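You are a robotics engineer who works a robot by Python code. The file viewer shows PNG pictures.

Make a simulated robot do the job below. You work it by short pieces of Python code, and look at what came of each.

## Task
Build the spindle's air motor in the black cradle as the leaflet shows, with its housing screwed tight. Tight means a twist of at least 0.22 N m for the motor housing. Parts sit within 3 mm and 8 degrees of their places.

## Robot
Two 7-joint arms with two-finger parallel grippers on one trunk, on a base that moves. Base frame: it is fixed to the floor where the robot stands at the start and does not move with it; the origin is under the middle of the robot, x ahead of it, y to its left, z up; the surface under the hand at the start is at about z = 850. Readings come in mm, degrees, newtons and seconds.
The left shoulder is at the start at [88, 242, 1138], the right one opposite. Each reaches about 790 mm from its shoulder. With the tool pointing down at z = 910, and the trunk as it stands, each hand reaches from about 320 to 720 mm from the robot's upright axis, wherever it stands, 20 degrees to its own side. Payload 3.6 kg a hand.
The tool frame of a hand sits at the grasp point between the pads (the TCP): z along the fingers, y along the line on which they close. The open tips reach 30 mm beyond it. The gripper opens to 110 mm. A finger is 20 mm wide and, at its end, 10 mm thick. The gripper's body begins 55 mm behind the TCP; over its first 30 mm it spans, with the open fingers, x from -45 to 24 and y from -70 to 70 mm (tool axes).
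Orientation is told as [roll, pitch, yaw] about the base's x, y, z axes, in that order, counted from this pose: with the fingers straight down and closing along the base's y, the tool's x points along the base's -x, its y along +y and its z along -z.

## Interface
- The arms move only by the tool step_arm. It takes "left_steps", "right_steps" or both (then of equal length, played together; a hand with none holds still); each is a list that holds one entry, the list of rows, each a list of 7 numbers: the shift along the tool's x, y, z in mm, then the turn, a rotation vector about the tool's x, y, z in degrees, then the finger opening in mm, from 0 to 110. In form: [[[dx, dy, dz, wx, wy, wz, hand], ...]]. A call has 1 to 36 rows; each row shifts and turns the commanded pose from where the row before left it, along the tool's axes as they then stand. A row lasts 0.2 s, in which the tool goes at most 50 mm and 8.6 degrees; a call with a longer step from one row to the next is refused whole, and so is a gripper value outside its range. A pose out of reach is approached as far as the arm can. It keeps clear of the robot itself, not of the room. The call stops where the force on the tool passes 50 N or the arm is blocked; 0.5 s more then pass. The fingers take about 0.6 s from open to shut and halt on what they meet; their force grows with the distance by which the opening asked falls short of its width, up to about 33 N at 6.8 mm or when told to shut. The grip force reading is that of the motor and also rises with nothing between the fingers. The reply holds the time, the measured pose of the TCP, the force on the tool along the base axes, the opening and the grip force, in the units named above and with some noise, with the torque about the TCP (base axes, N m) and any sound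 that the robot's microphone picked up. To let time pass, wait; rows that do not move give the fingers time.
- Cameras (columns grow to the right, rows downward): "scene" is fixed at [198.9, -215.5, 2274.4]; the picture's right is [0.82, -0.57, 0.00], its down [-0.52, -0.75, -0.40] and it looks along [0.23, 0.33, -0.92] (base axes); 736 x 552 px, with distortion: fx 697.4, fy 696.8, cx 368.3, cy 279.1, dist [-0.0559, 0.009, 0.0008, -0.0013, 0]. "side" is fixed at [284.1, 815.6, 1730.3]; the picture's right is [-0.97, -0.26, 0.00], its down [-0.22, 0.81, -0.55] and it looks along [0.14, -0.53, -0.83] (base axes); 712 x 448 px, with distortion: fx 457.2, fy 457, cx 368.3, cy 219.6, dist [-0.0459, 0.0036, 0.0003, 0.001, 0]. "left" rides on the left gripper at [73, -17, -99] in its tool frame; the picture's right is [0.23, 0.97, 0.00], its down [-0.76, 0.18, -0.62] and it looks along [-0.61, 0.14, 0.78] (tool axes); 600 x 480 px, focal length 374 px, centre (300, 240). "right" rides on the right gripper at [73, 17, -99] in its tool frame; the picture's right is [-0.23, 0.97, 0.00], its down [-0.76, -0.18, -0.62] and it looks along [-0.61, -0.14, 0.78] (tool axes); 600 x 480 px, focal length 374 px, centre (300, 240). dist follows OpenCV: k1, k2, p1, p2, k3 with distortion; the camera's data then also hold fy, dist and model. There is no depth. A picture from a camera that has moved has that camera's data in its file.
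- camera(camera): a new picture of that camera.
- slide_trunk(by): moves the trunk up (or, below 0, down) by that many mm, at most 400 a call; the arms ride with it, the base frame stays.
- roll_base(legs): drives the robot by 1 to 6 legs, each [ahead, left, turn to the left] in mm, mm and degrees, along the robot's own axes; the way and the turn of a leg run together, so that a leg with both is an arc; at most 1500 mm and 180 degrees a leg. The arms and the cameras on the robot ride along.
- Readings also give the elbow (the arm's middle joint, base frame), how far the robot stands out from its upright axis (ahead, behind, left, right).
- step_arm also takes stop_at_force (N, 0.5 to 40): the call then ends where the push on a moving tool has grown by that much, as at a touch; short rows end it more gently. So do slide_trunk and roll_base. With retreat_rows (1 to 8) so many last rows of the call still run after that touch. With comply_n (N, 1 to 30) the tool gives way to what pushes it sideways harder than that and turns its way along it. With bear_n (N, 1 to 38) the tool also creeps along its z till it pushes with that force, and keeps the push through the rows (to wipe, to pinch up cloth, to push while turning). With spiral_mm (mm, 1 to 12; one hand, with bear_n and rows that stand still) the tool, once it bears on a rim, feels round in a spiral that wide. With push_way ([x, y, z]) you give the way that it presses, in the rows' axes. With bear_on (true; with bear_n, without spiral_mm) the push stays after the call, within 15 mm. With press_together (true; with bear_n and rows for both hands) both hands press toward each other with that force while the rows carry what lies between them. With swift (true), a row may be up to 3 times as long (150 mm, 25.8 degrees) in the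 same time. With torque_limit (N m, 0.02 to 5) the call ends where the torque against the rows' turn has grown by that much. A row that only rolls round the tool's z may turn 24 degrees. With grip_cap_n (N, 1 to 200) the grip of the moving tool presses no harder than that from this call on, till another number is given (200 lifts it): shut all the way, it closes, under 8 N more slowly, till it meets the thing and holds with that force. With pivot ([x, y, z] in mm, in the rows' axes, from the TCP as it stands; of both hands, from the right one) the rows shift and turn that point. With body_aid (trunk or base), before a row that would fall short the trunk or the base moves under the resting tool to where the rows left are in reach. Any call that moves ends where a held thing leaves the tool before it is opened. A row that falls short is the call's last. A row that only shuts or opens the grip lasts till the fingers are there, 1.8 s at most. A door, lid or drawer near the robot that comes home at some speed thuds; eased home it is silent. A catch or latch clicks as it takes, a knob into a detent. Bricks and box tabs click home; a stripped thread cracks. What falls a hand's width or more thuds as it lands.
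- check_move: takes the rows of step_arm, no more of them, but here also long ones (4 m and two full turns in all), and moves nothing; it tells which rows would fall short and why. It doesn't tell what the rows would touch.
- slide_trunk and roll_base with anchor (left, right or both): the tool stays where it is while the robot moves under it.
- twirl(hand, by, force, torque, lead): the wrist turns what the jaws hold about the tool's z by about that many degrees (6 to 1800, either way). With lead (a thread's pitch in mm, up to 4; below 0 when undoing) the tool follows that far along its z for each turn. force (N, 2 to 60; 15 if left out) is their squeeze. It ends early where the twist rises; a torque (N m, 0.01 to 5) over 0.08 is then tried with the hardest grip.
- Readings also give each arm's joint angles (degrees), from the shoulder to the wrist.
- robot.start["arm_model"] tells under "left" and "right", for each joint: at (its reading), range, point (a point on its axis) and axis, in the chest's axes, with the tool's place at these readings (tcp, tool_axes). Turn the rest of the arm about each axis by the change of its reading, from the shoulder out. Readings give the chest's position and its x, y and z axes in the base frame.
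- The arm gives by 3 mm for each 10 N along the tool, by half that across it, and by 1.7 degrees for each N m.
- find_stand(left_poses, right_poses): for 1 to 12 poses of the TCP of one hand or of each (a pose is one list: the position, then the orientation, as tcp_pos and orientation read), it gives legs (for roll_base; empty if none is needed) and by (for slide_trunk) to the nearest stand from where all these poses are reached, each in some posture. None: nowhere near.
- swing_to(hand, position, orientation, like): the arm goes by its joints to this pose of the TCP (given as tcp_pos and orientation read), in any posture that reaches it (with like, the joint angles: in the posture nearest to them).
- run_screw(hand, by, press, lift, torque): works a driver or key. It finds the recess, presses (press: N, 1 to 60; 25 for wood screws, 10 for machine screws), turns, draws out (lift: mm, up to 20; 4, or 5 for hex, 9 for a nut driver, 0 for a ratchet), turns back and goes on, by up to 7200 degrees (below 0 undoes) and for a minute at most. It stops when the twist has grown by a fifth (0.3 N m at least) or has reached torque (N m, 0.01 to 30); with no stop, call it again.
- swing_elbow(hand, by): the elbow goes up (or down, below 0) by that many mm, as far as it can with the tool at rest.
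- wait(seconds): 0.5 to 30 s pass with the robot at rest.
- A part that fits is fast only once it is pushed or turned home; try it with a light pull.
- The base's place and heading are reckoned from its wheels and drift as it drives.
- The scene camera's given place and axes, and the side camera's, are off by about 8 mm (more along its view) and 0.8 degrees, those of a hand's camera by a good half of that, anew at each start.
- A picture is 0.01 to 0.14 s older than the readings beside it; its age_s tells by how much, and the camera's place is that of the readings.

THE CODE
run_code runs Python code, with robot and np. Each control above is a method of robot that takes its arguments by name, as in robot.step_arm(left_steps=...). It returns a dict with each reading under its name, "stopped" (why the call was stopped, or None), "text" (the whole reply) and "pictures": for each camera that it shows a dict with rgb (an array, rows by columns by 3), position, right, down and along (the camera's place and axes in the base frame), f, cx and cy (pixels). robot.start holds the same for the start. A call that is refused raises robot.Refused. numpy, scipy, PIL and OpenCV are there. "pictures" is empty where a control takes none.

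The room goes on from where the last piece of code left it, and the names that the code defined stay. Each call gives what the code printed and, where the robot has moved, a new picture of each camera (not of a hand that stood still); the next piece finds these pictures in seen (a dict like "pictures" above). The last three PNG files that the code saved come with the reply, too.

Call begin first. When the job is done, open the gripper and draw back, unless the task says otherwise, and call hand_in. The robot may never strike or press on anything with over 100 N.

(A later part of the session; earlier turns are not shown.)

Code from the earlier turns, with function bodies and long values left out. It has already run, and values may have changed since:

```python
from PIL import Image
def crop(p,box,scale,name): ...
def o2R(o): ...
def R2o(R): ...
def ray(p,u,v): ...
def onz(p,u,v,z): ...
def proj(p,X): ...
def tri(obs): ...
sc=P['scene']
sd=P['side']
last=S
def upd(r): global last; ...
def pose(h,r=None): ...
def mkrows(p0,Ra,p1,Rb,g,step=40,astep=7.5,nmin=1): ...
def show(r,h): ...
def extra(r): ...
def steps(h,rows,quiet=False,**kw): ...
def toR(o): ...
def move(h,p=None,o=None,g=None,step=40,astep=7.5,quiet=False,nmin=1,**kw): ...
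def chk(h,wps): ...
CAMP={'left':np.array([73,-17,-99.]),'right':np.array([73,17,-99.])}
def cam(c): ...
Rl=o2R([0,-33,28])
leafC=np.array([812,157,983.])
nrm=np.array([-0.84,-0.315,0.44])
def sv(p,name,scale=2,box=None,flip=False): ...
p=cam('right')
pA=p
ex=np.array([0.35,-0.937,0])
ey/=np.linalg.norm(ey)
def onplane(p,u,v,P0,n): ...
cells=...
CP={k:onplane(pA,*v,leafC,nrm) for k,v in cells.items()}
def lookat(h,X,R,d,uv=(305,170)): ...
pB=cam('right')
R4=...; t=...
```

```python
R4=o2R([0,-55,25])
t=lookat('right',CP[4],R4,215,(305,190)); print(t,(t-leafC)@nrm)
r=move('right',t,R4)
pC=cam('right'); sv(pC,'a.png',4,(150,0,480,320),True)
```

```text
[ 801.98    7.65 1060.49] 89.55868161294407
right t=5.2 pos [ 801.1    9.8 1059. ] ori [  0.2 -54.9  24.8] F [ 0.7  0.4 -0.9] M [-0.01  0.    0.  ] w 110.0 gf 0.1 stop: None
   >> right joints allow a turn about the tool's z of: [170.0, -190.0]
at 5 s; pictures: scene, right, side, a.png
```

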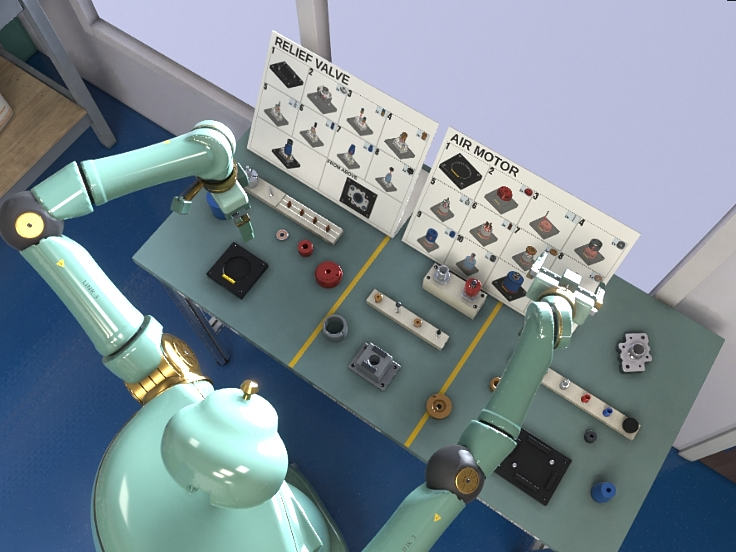

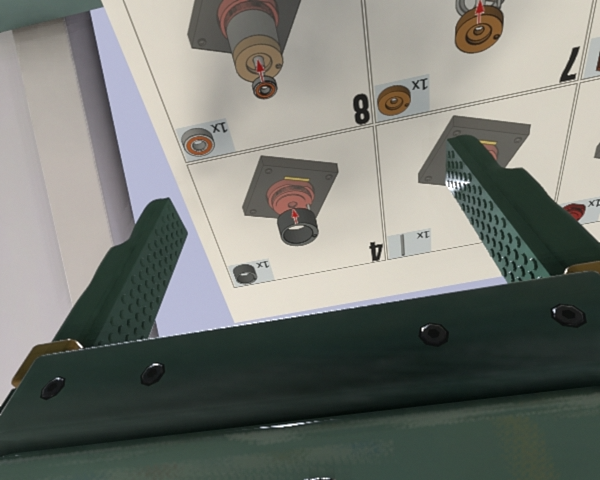

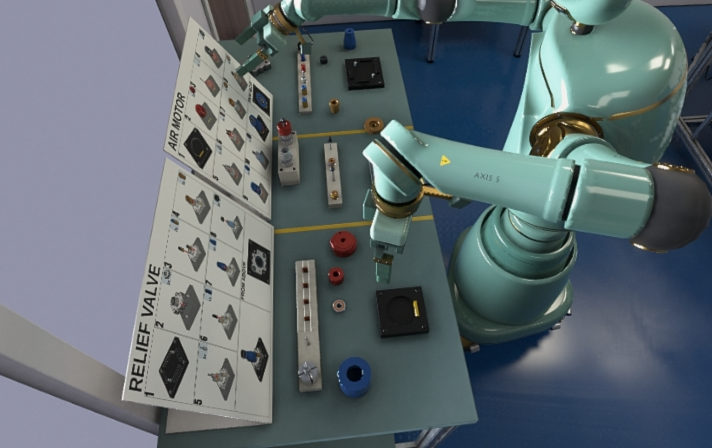

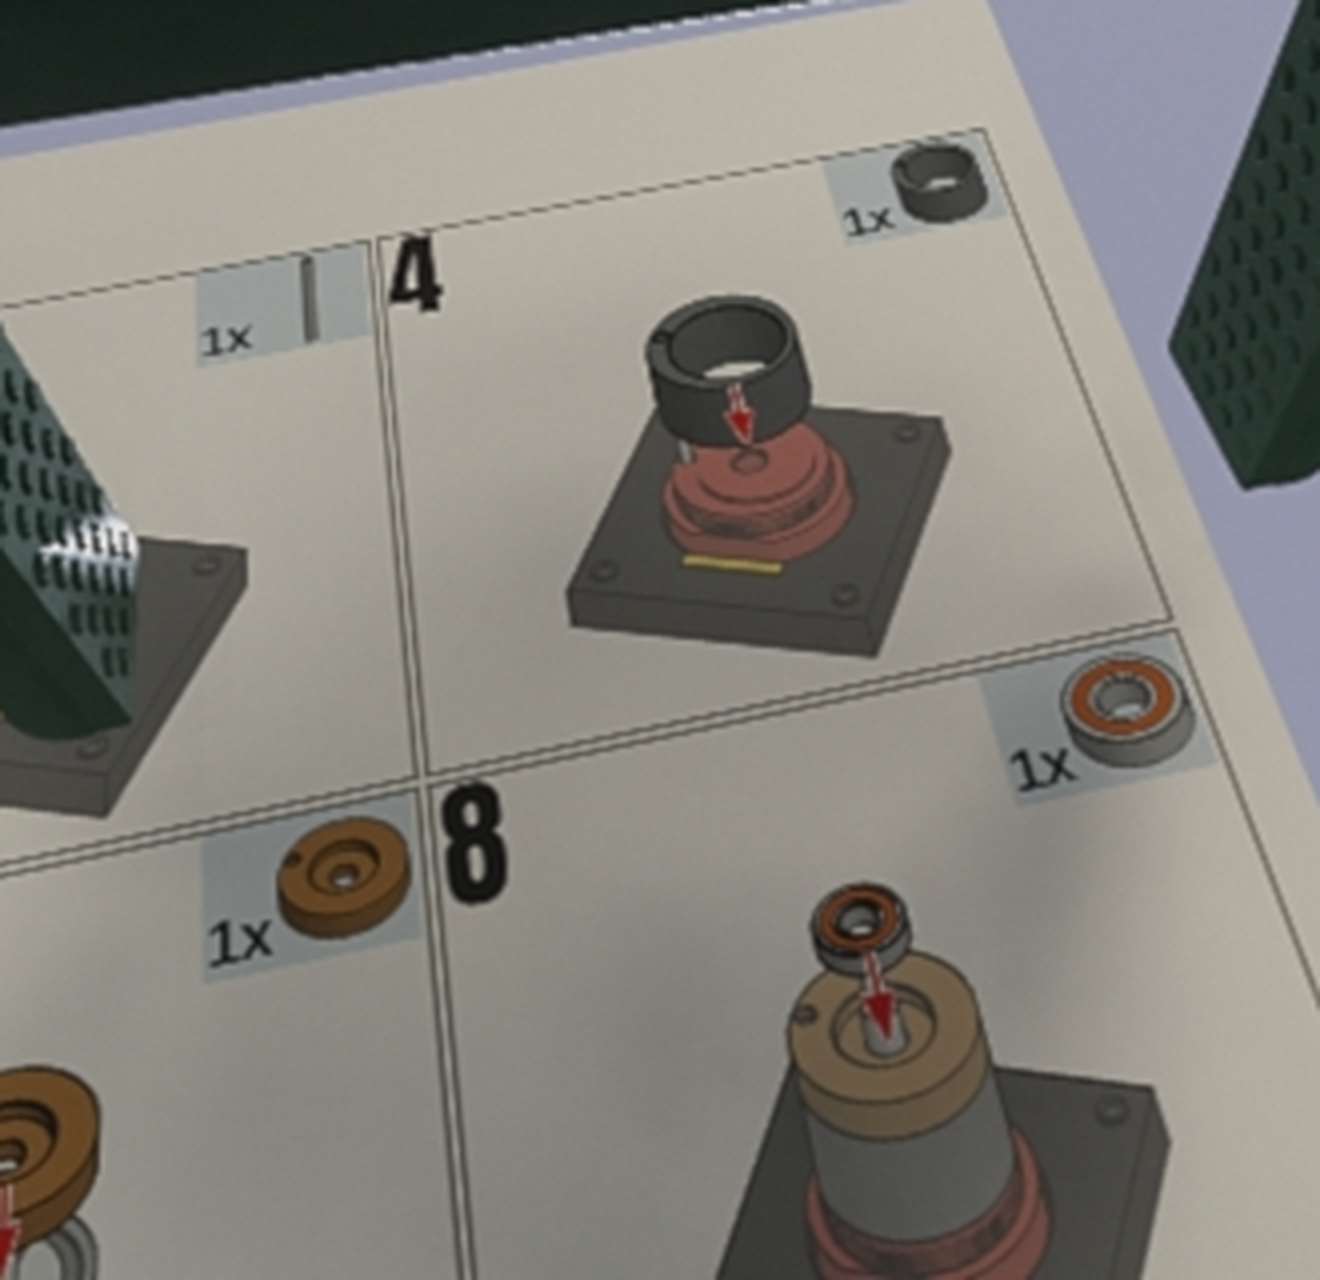

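```python
print(tri([(sc,474,283),(sd,282,123),(pA,317,64)]))
print(tri([(sc,474,283),(pA,317,64)]))
for k,pit,yaw,d in [(6,-42,35,225),(6,-50,35,225),(11,-20,25,260),(10,-20,35,260),(5,-45,40,225),(2,-55,40,215)]:
    R4=o2R([0,pit,yaw])
    t=lookat('right',CP[k],R4,d,(305,190)); print(k,pit,yaw,d,t,(t-leafC)@nrm)
    chk('right',[(t,R4)]);
```

```text
(array([685.69, 124.5 , 972.7 ]), [11.63, 9.07, 4.12])
(array([705.57, 134.11, 949.3 ]), [4.43, 4.43])
6 -42 35 225 [ 702.84  163.36 1008.12] 100.74454255855944
right hand would fall short: row 2 (row 2: joint 2 at its end (1 is at the shoulder); short by 23.0 mm and 2.0 degrees; the last pose is in reach with the trunk moved by -50.0 mm; with body_aid the robot looks for a place from which the rows are in reach)
6 -50 35 225 [698.8  160.52 994.75] 99.15023238480752
every row is in reach
11 -20 25 260 [689.14  69.45 981.51] 130.12807143364853
right hand would fall short: row 2 (row 2: the arm is stretched; short by 32.0 mm and 8.0 degrees; the last pose is in reach with the trunk moved by -50.0 mm; with body_aid the robot looks for a place from which the rows are in reach)
10 -20 35 260 [657.2  151.88 977.21] 129.09776558057018
right hand would fall short: row 2, 3 (row 2: the arm is stretched; short by 19.0 mm and 3.0 degrees; the last pose is in reach with the trunk moved by -200.0 mm; with body_aid the robot looks for a place from which the rows are in reach)
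5 -45 40 225 [666.72 251.56 997.55] 98.64798292049409
right hand would fall short: row 2, 3 (row 2: joint 2 at its end (1 is at the shoulder); short by 10.0 mm and 1.0 degrees; no clear posture reaches the last pose from here; it does with the base 100.0 mm ahead and 0.0 to the left; with body_aid the robot looks for a place from which the rows are in reach)
2 -55 40 215 [ 747.43  171.59 1066.35] 86.31752229400905
right hand would fall short: row 1, 2 (row 1: the arm is stretched; short by 32.0 mm and 3.0 degrees; the last pose is in reach with the trunk moved by -150.0 mm; with body_aid the robot looks for a place from which the rows are in reach)
at 5 s; pictures: scene, side
```

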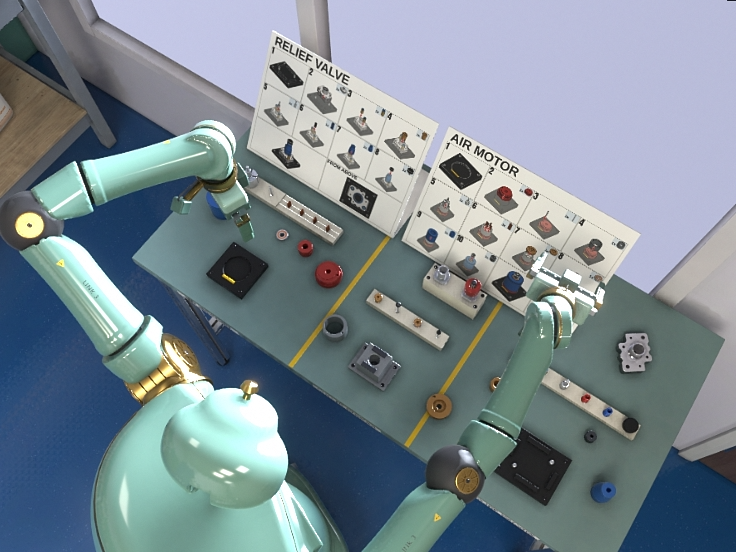

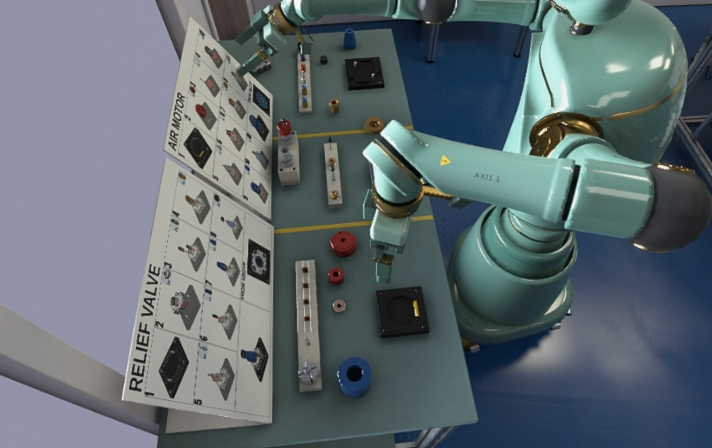

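```python
Rd=o2R([0,0,0])
t=lookat('right',[725,-249,865],o2R([0,-10,0]),240,(305,190)); print(t)
chk('right',[([680,-60,1080],[0,-35,15]),(t,[0,-10,0])])
r=move('right',[680,-60,1080],[0,-35,15])
r=move('right',t,[0,-10,0])
pD=cam('right'); sv(pD,'a.png',4,(150,30,480,320),True)
```

```text
[ 658.53 -241.49  961.3 ]
every row is in reach
right t=6.6 pos [ 679.   -59.6 1079.7] ori [ -0.5 -35.5  15.4] F [-0.4 -0.2 -0.2] M [0.01 0.   0.02] w 110.0 gf 0.1 stop: None
   >> right joints allow a turn about the tool's z of: [100.0, -240.0]
right t=8.2 pos [ 657.6 -243.2  959.7] ori [ 0.3 -9.7 -0.2] F [0.  0.6 0.1] M [ 0.04 -0.02 -0.02] w 110.0 gf 0.1 stop: None
   >> right joints allow a turn about the tool's z of: [110.0, -240.0]
at 8 s; pictures: scene, right, side, a.png
```

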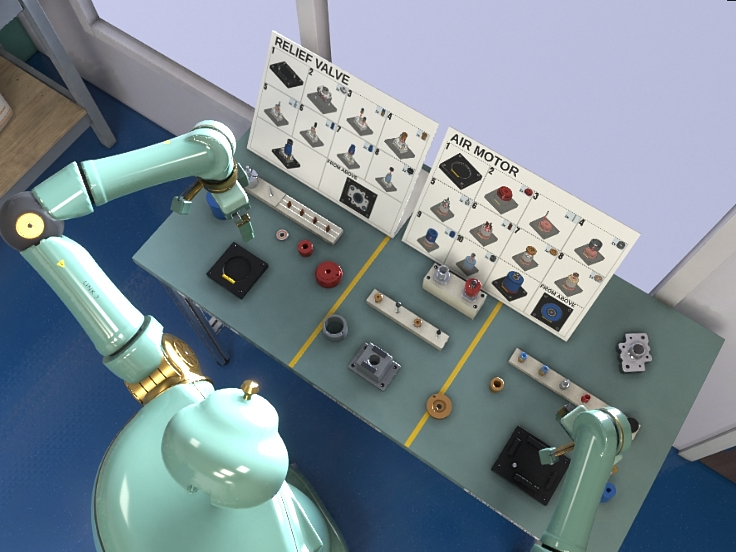

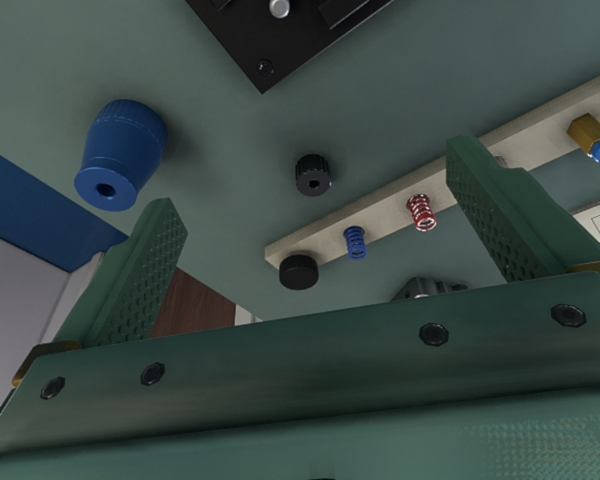

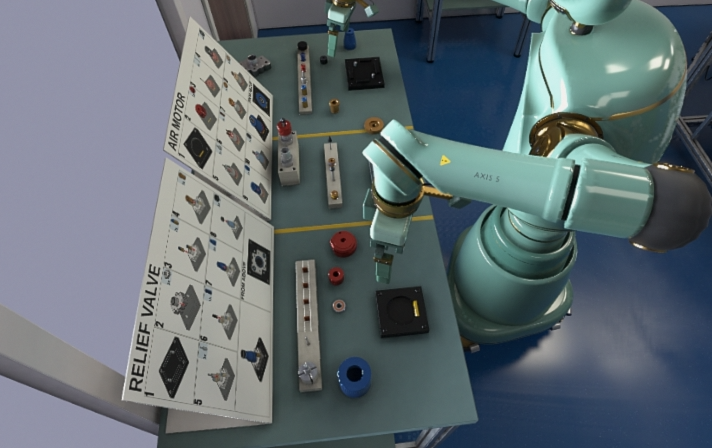

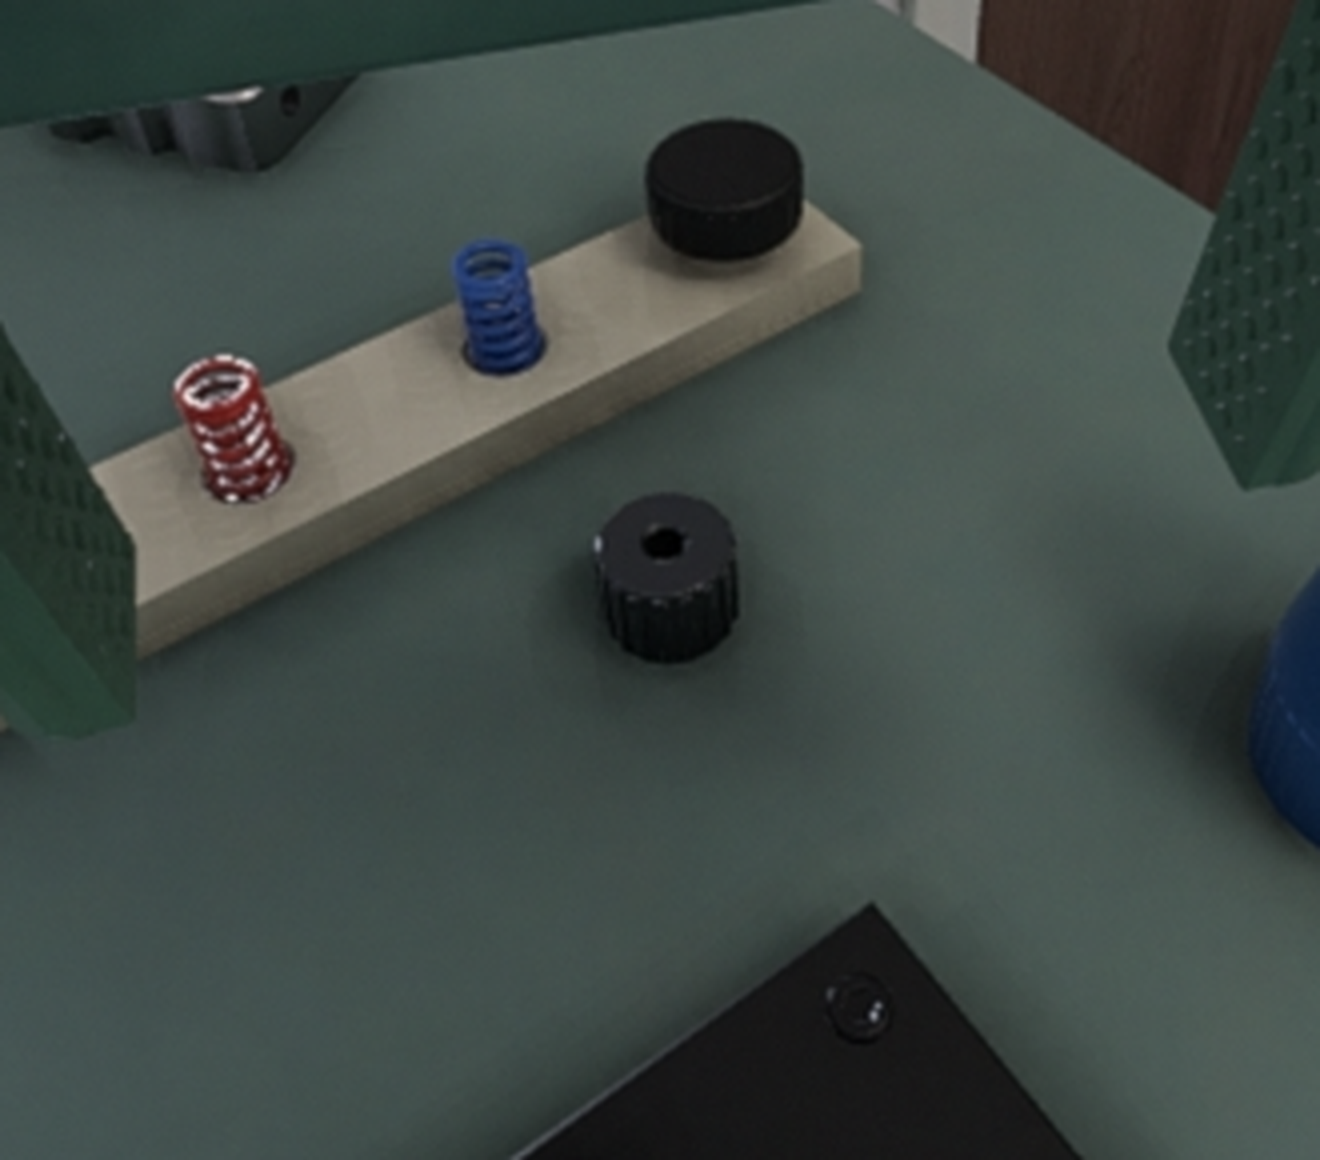

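```python
print(onz(pD,314,181,868))
r=move('right',[600,-200,1040],[0,0,0])
t=lookat('right',[505,-22,860],o2R([0,0,0]),250,(305,170)); print(t)
r=move('right',[t[0],t[1],1040],[0,0,0])
r=move('right',t,[0,0,0])
pE=cam('right'); sv(pE,'a.png',4,(150,30,480,320),True)
```

```text
[ 712.95 -242.84  868.  ]
right t=9.3 pos [ 599.4 -197.7 1043.7] ori [-0.3 -0.6  0. ] F [-0.1  0.2  0. ] M [-0.02 -0.03  0.02] w 110.0 gf 0.0 stop: None
   >> right joints allow a turn about the tool's z of: [120.0, -280.0]
[462.2  -16.04 981.37]
right t=11.0 pos [ 461.1  -18.9 1040.6] ori [ 0.3  0.6 -0.1] F [ 0.2 -0.4 -0.5] M [0.05 0.03 0.  ] w 110.0 gf 0.0 stop: None
   >> right joints allow a turn about the tool's z of: [90.0, -320.0]
right t=11.9 pos [464.3 -13.7 981.1] ori [-0.2  0.2  0.4] F [-0.4 -0.6 -0.1] M [ 0.   -0.02 -0.02] w 110.0 gf 0.0 stop: None
   >> right joints allow a turn about the tool's z of: [100.0, -320.0]
at 12 s; pictures: scene, right, side, a.png
```

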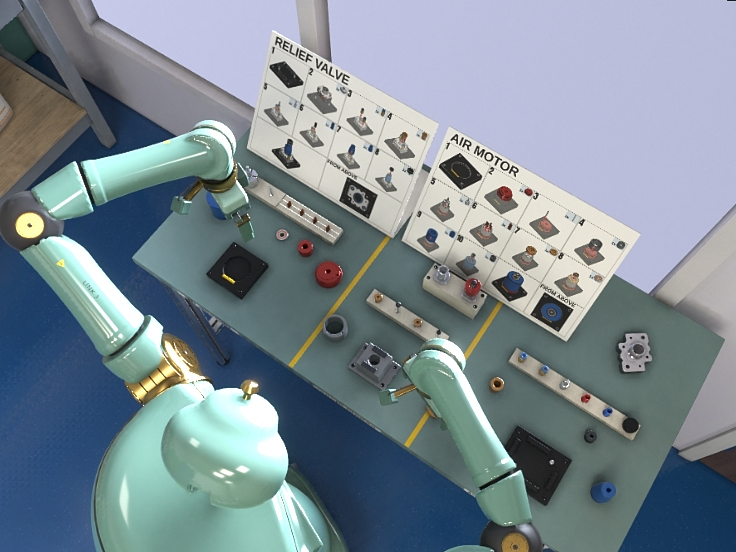

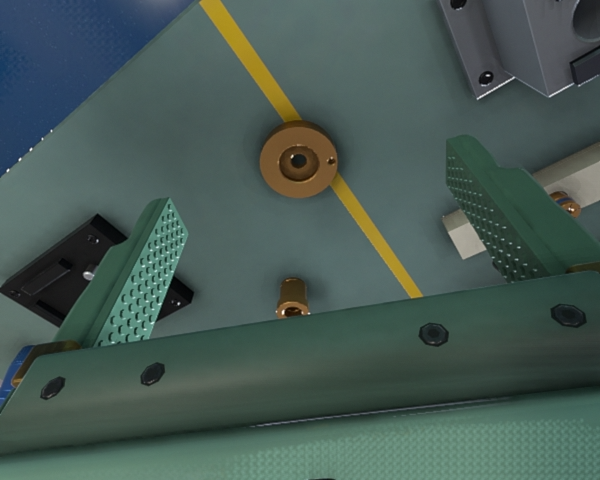

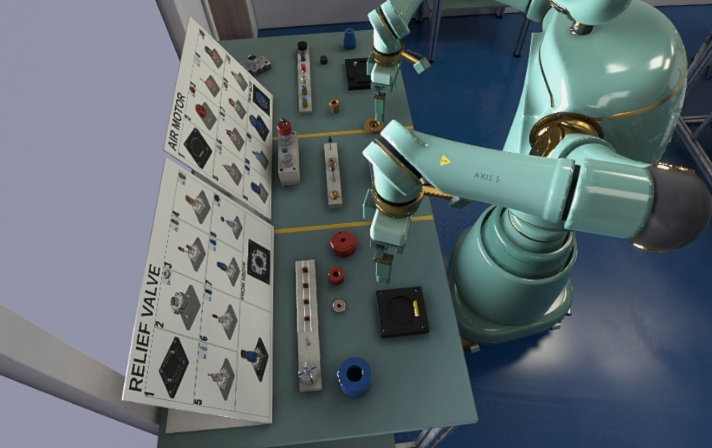

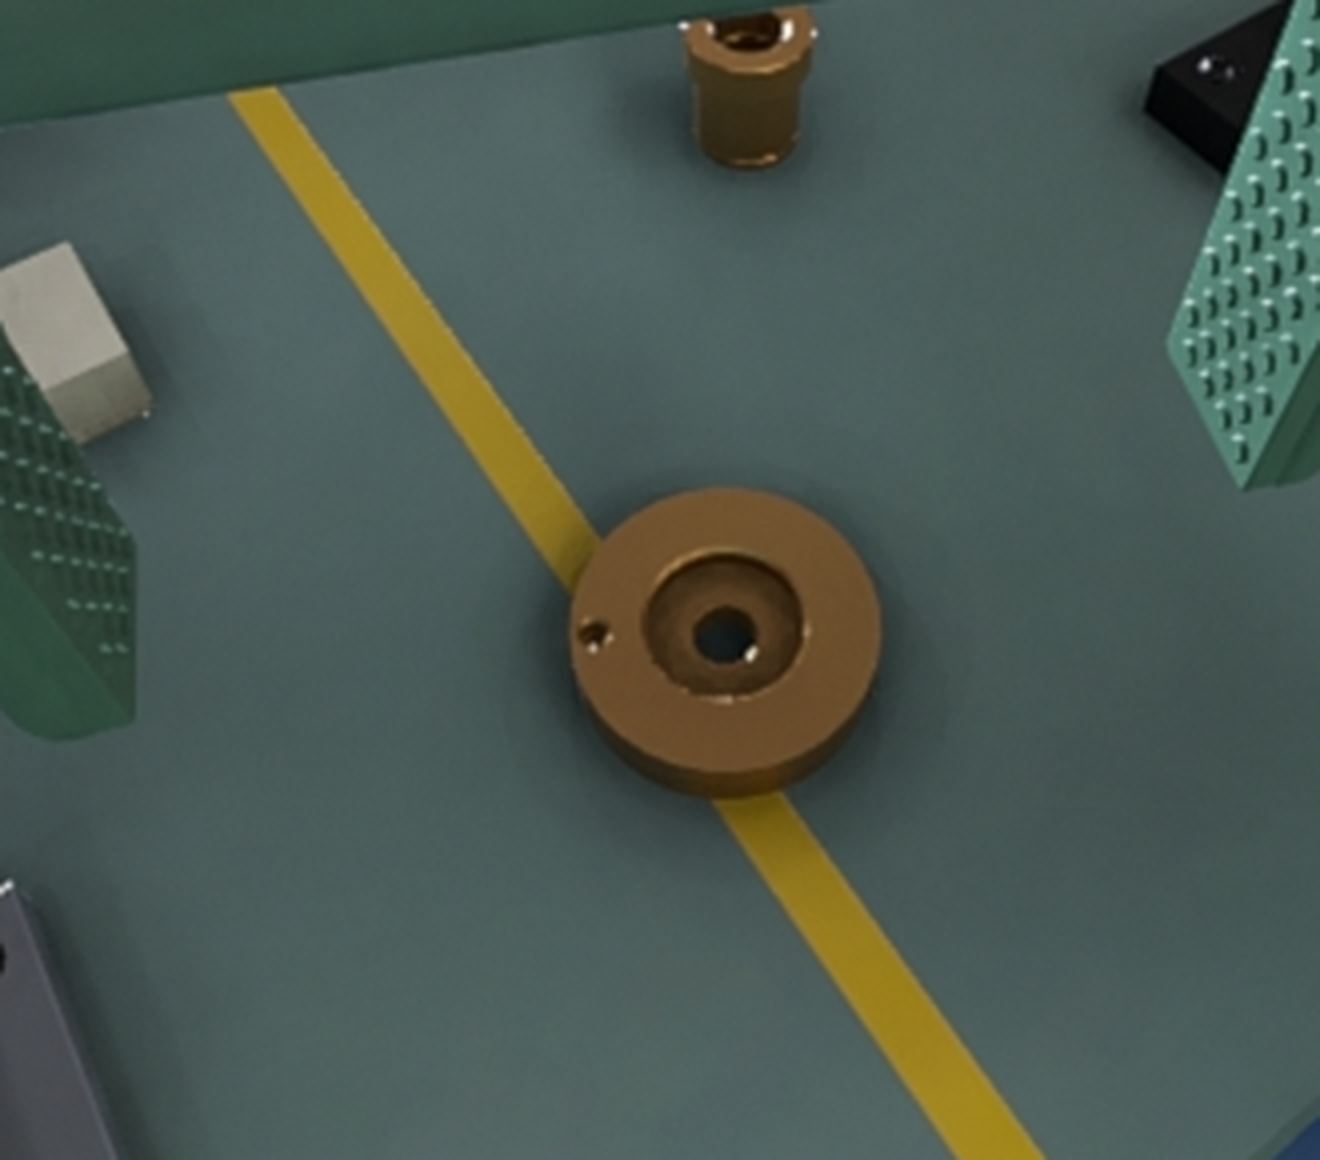

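```python
for i in range(4):
    r=upd(robot.wait(seconds=0.5)); show(r,'right')
for i in range(4):
    r=robot.camera(camera='right'); print(r.get('right_tcp_pos'),r.get('right_orientation'),r['pictures']['right']['position'],r['pictures']['right']['along'])
print(r['text'])
for d in [(1,0,0),(1,0,0),(1,0,0),(-1,0,0),(-1,0,0),(-1,0,0),(0,1,0),(0,1,0),(0,-1,0),(0,-1,0),(0,0,0)]:
    r=steps('right',[[*d,0,0,0,110]],quiet=True); print(d,r['right_tcp_pos'],r['right_orientation'],end='  ')
    r=upd(robot.wait(seconds=0.5)); print(r['right_tcp_pos'],r['right_orientation'])
```

```text
right t=12.4 pos [464.2 -13.7 981.5] ori [-0.1  0.1  0.4] F [ 0.5 -0.7  0.1] M [ 0.02 -0.01  0.  ] w 110.0 gf 0.0 stop: None
right t=12.9 pos [464.7 -13.8 981. ] ori [-0.1  0.1  0.4] F [-0.6  0.  -0.3] M [ 0.   -0.01 -0.03] w 110.0 gf 0.2 stop: None
right t=13.4 pos [464.7 -13.6 981. ] ori [-0.1  0.1  0.4] F [-0.2 -0.8  0.6] M [-0.02  0.    0.  ] w 110.0 gf 0.2 stop: None
right t=13.9 pos [464.7 -13.6 981. ] ori [-0.1  0.1  0.4] F [ 0.6  0.4 -0.1] M [-0.02  0.   -0.02] w 110.0 gf 0.1 stop: None
None None [ 391.4    3.9 1081. ] [ 0.61 -0.14 -0.78]
None None [ 391.4    3.9 1081. ] [ 0.61 -0.14 -0.78]
None None [ 391.4    3.9 1081. ] [ 0.61 -0.14 -0.78]
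None None [ 391.4    3.9 1081. ] [ 0.61 -0.14 -0.78]
taken
(1, 0, 0) [463.8, -13.6, 980.6] [-0.1, 0.1, 0.4]  [463.9, -12.8, 980.9] [-0.1, 0.1, 0.4]
(1, 0, 0) [463.1, -13.4, 983.3] [-0.1, 0.1, 0.4]  [463.5, -13.1, 982.8] [-0.1, 0.1, 0.4]
(1, 0, 0) [461.2, -12.5, 981.4] [-0.1, 0.1, 0.4]  [461.2, -12.6, 981.5] [-0.1, 0.1, 0.4]
(-1, 0, 0) [461.4, -12.9, 980.9] [-0.1, 0.1, 0.4]  [461.3, -12.9, 980.9] [-0.1, 0.1, 0.4]
(-1, 0, 0) [463.7, -13.4, 981.3] [-0.1, 0.1, 0.4]  [463.7, -13.3, 981.2] [-0.1, 0.1, 0.4]
(-1, 0, 0) [463.7, -13.3, 981.2] [-0.1, 0.1, 0.4]  [463.7, -13.3, 981.2] [-0.1, 0.1, 0.4]
(0, 1, 0) [464.2, -13.2, 981.7] [-0.1, 0.1, 0.4]  [464.1, -13.1, 981.7] [-0.1, 0.1, 0.4]
(0, 1, 0) [464.8, -11.8, 981.7] [-0.1, 0.1, 0.4]  [464.8, -11.7, 981.7] [-0.1, 0.1, 0.4]
(0, -1, 0) [464.2, -13.1, 981.6] [-0.1, 0.1, 0.4]  [464.2, -13.2, 981.5] [-0.1, 0.1, 0.4]
(0, -1, 0) [464.1, -14.1, 980.8] [-0.1, 0.1, 0.4]  [464.0, -14.2, 980.7] [-0.1, 0.1, 0.4]
(0, 0, 0) [464.0, -14.2, 980.7] [-0.1, 0.1, 0.4]  [464.0, -14.2, 980.7] [-0.1, 0.1, 0.4]
at 25 s; pictures: scene, side
```

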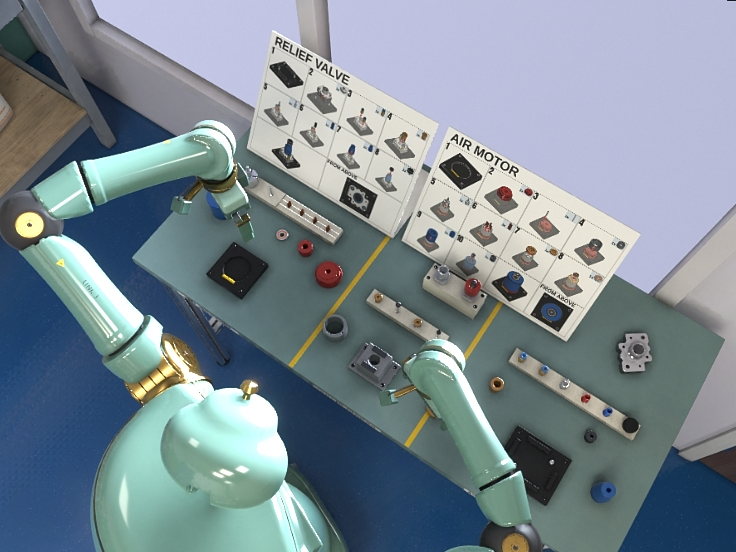

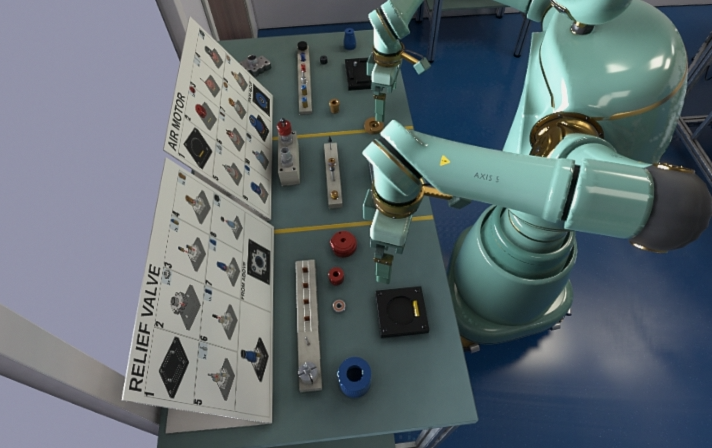

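```python
r=move('right',[430,-150,1120],[0,0,0])
r=upd(robot.roll_base(legs=[[0,0,20.7],[30,170,0]]))
print(r['text'])
```

```text
right t=26.1 pos [ 430.2 -151.  1119. ] ori [ 0.2 -0.1  0. ] F [ 0.3  0.7 -0.1] M [-0.02  0.05 -0.01] w 110.0 gf 0.0 stop: None
   >> right joints allow a turn about the tool's z of: [90.0, -300.0]
time_s: 28.8
left_tcp_pos: [108.7, 720.8, 1124.1]
left_orientation: [0.0, 0.0, 21.6]
left_wrist_force: [0.4, -1.0, 0.8]
left_moment: [0.03, 0.01, 0.01]
left_gripper_width: 110.0
left_grip_force: 0.0
left_joint angles: [29.2, 132.7, -15.9, 114.5, 159.1, -96.4, 37.2]
left_elbow: [-167.3, 632.1, 1342.8]
right_tcp_pos: [418.5, 188.9, 1120.6]
right_orientation: [0.1, 0.0, 21.4]
right_wrist_force: [1.2, 0.8, 0.3]
right_moment: [0.03, 0.01, 0.01]
right_gripper_width: 110.0
right_grip_force: 0.0
right_joint angles: [124.9, 38.6, -86.8, 109.9, 157.9, -124.8, 117.9]
right_elbow: [417.6, -92.1, 1247.0]
trunk travel left (down, up): [-256.0, 507.0]
robot x, y, heading: [-36.4, 171.3, 21.7]
stands out: [488.0, 300.0, 545.0, 477.0]
chest position: [27.2, 194.6, 1142.0]
chest axes: [[0.9123, 0.3627, -0.1898], [-0.3693, 0.9293, 0.0011], [0.1768, 0.0691, 0.9818]]
at 29 s; pictures: scene, right, left, side
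```

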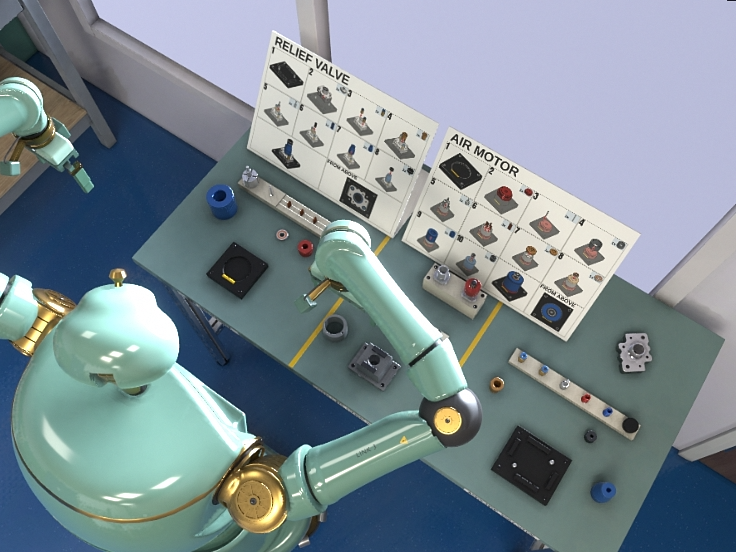

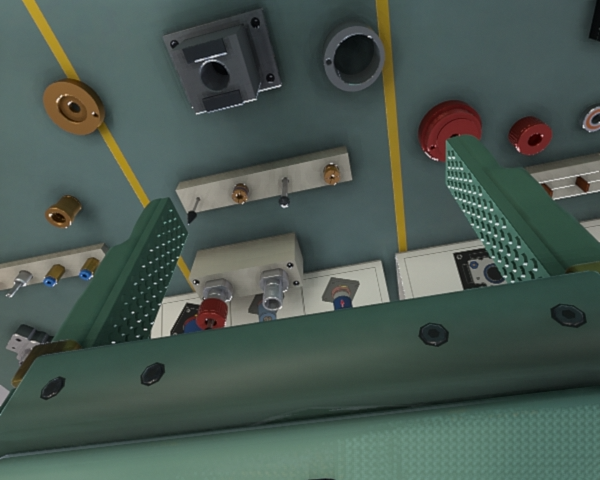

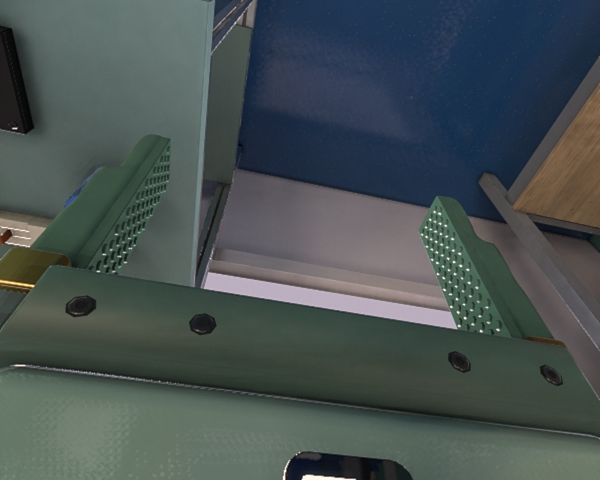

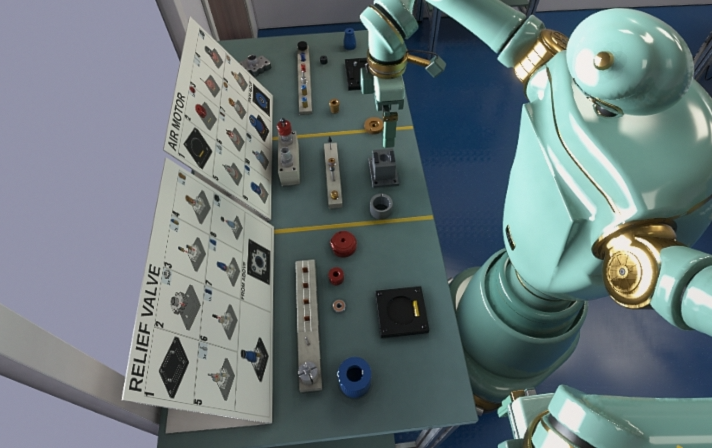

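```python
r=move('right',[440,-20,1120],[0,0,21])
VL=[]
def snap(h,tag=''):
    r=upd(robot.wait(seconds=0.5))
    p=cam(h); p=dict(p); p['tcp'],p['R']=pose(h); p['hand']=h; p['tag']=tag; p['w']=r[h+'_gripper_width']
    (VL if h=='left' else VR).append(p)
    return p
VR=[]
Ry=lambda yaw,pit=0,rol=0: o2R([rol,pit,yaw])
r=move('left',[280,500,1080],Ry(21))
t=lookat('left',[322,475,860],Ry(21),220,(300,140)); print(t)
r=move('left',t,Ry(21))
p=snap('left','cradle'); sv(p,'a.png',3,(100,0,500,320),True)
```

```text
right t=30.5 pos [ 439.1  -19.5 1121.1] ori [-0.1 -0.2 21.2] F [0.  0.2 0.9] M [-0.01  0.   -0.01] w 110.0 gf 0.1 stop: None
   >> right joints allow a turn about the tool's z of: [80.0, -260.0]
left t=32.5 pos [ 281.4  500.2 1082.6] ori [ 0.2  0.1 21.3] F [ 0.6 -0.8  0.1] M [-0.01 -0.03 -0.02] w 110.0 gf 0.0 stop: None
   >> left joints allow a turn about the tool's z of: [290.0, -90.0]
[310.24 467.75 962.3 ]
left t=33.8 pos [311.1 466.6 958.8] ori [-0.1  0.  20.8] F [-0.6  0.4 -0.1] M [0.01 0.   0.  ] w 110.0 gf 0.0 stop: None
   >> left joints allow a turn about the tool's z of: [270.0, -70.0]
at 34 s; pictures: scene, right, left, side, a.png
```

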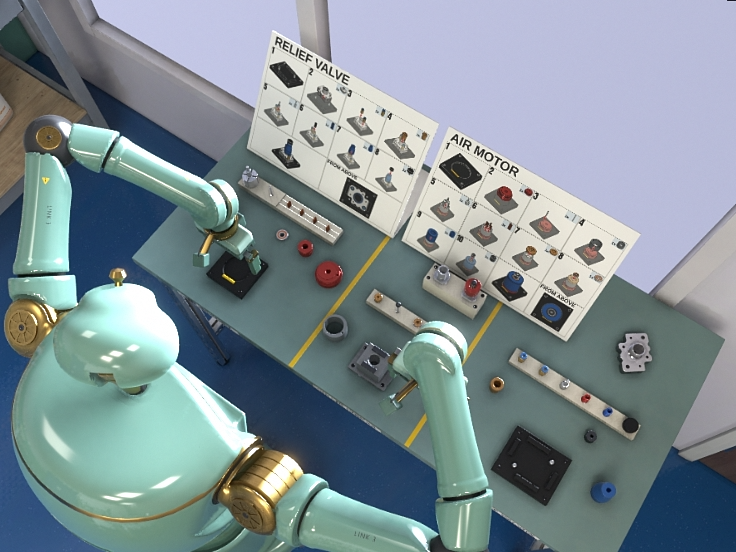

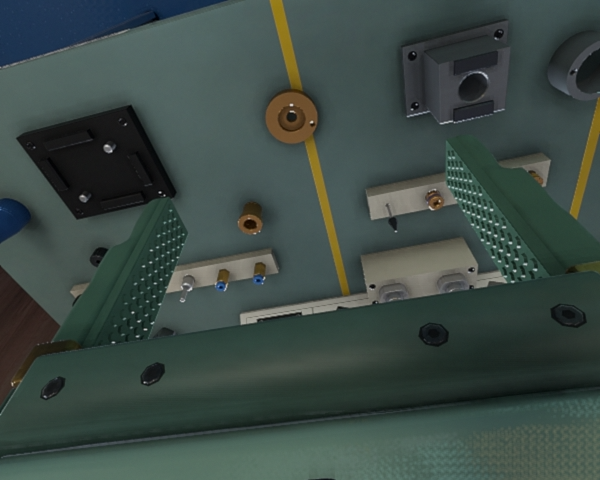

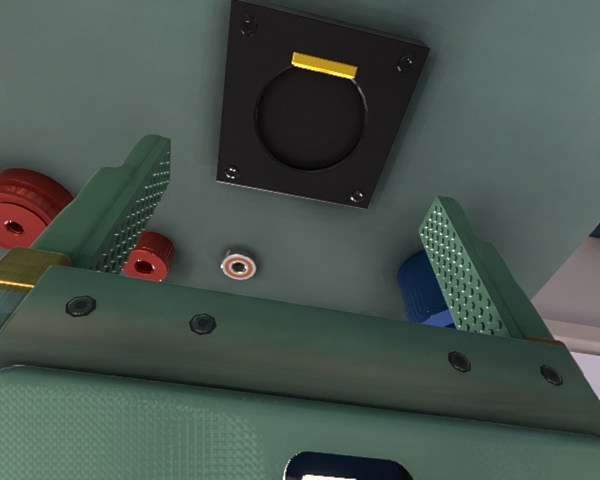

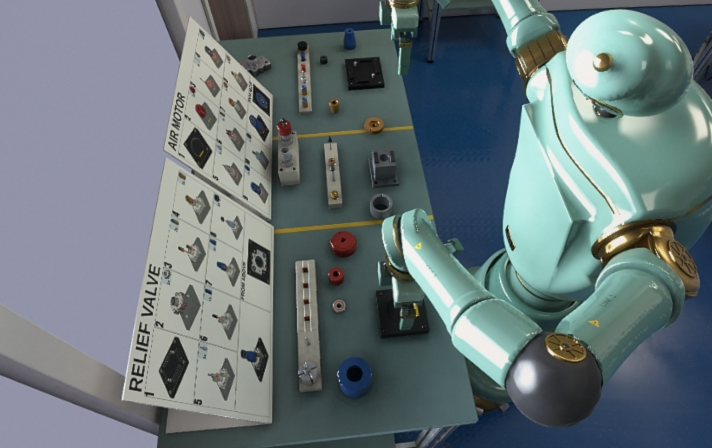

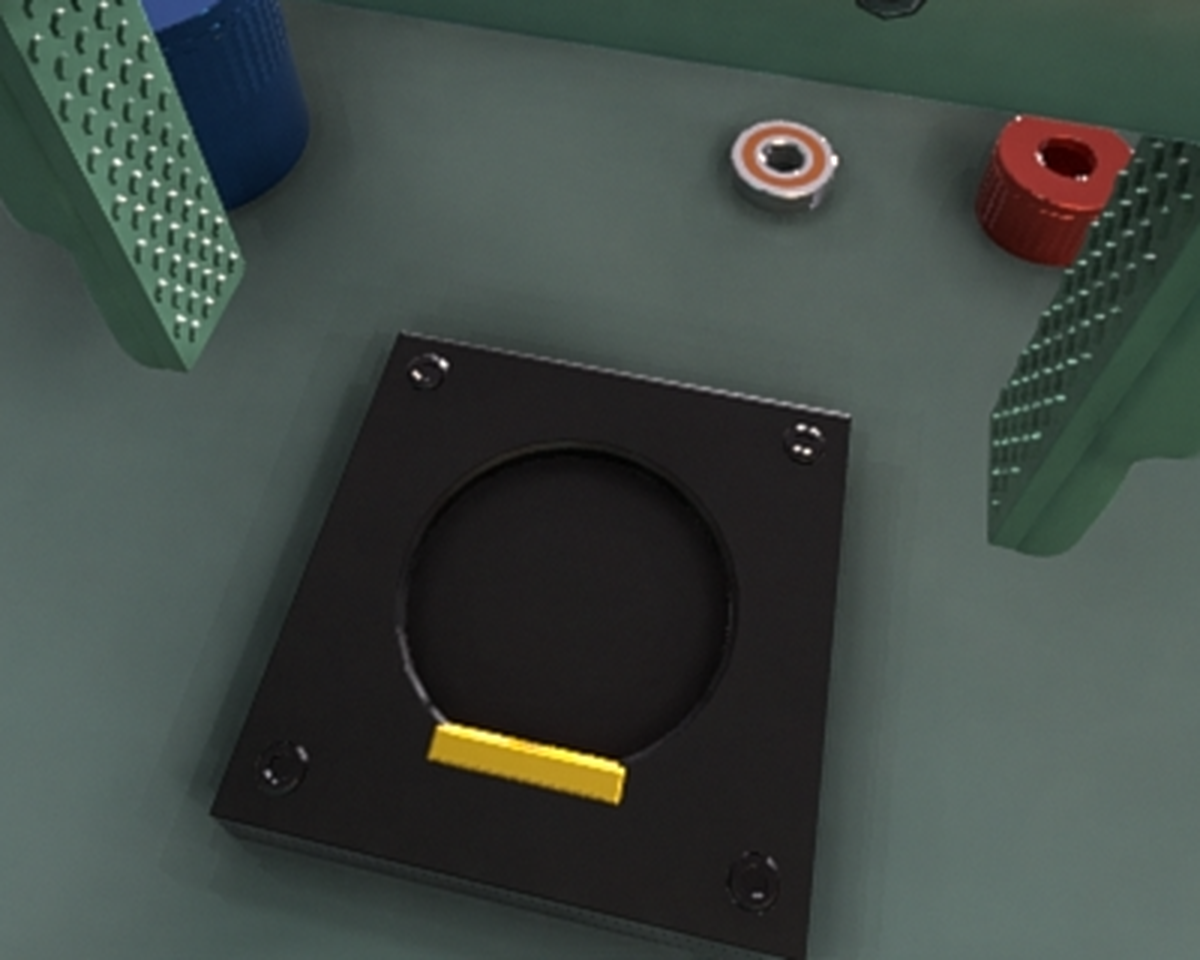

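```python
B0=np.array([453,493,857.])
r=move('left',[380,480,990],Ry(21),quiet=True)
def mont(ps,name,cols=3,box=(0,0,600,340),scale=0.8):
    ims=[Image.fromarray(p['rgb']).crop(box) for p in ps]
    w,h=ims[0].size; w=int(w*scale);h=int(h*scale)
    M=Image.new('RGB',(w*cols,h*((len(ims)+cols-1)//cols)))
    for i,im in enumerate(ims): M.paste(im.resize((w,h),Image.LANCZOS),((i%cols)*w,(i//cols)*h))
    M.save(name)
for yaw,d,uv in [(70,220,(300,140)),(21,220,(300,140)),(-25,220,(300,140)),(-70,220,(300,140)),(-115,220,(300,140)),(-160,220,(300,140)),(-205,220,(300,140))]:
    t=lookat('left',B0,Ry(yaw),d,uv)
    r=move('left',t,Ry(yaw),quiet=True); 
    p=snap('left','cal'); show(last,'left'); extra(r)
    if r['stopped']: break
mont(VL[1:],'a.png')
```

```text
left t=36.1 pos [378.1 480.4 991.8] ori [-0.2  0.  20.8] F [-0.2  0.   0.9] M [-0.01 -0.01  0.  ] w 110.0 gf 0.0 stop: None
   >> left hand out of reach, approached as far as the arm can: row 1 (row 1: joint 1, 2 at its end (1 is at the shoulder); short by 13.0 mm and 7.0 degrees) | left joints allow a turn about the tool's z of: [270.0, -70.0]
left t=37.3 pos [378.1 480.4 991.8] ori [-0.2  0.  20.8] F [ 0.4 -0.4 -0.3] M [ 0.05  0.01 -0.02] w 110.0 gf 0.1 stop: None
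   >> left hand out of reach, approached as far as the arm can: row 1 (row 1: joint 1, 2 at its end (1 is at the shoulder); short by 36.0 mm and 0.0 degrees) | left joints allow a turn about the tool's z of: [270.0, -70.0]
left t=38.4 pos [381.5 481.8 991.1] ori [-0.4 -0.1 18.3] F [ 1.6 -0.6  0.7] M [-0.04  0.03 -0.03] w 110.0 gf 0.0 stop: None
   >> left hand out of reach, approached as far as the arm can: row 1 (row 1: joint 1, 2 at its end (1 is at the shoulder); short by 6.0 mm and 3.0 degrees) | left joints allow a turn about the tool's z of: [260.0, -70.0]
left t=39.5 pos [383.4 484.  989.3] ori [-0.4  0.  14.1] F [0.1 0.5 0.8] M [-0.02 -0.01  0.  ] w 110.0 gf 0.0 stop: None
   >> left hand out of reach, approached as far as the arm can: row 1 (row 1: joint 1, 2 at its end (1 is at the shoulder); short by 4.0 mm and 4.0 degrees) | left joints allow a turn about the tool's z of: [260.0, -80.0]
left t=40.6 pos [386.  487.5 985.6] ori [-0.5 -0.6  7.1] F [0.9 0.1 0.3] M [ 0.05 -0.02  0.03] w 110.0 gf 0.0 stop: None
   >> left hand out of reach, approached as far as the arm can: row 2 (row 2: joint 1, 2 at its end (1 is at the shoulder); short by 6.0 mm and 7.0 degrees) | left joints allow a turn about the tool's z of: [250.0, -90.0]
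left t=41.7 pos [388.4 488.6 986.4] ori [-0.4 -0.5 -0.2] F [-0.2  0.6  0.8] M [ 0.02 -0.02  0.01] w 110.0 gf 0.1 stop: None
   >> left hand out of reach, approached as far as the arm can: row 2 (row 2: joint 1, 2 at its end (1 is at the shoulder); short by 5.0 mm and 7.0 degrees) | left joints allow a turn about the tool's z of: [240.0, -100.0]
left t=42.8 pos [388.5 490.8 986.2] ori [-0.7 -0.7  7.6] F [0.5 0.3 0.5] M [-0.02  0.    0.03] w 110.0 gf 0.0 stop: None
   >> left hand out of reach, approached as far as the arm can: row 2 (row 2: joint 1, 2 at its end (1 is at the shoulder); short by 6.0 mm and 7.0 degrees) | left joints allow a turn about the tool's z of: [250.0, -90.0]
at 43 s; pictures: scene, left, side, a.png
```

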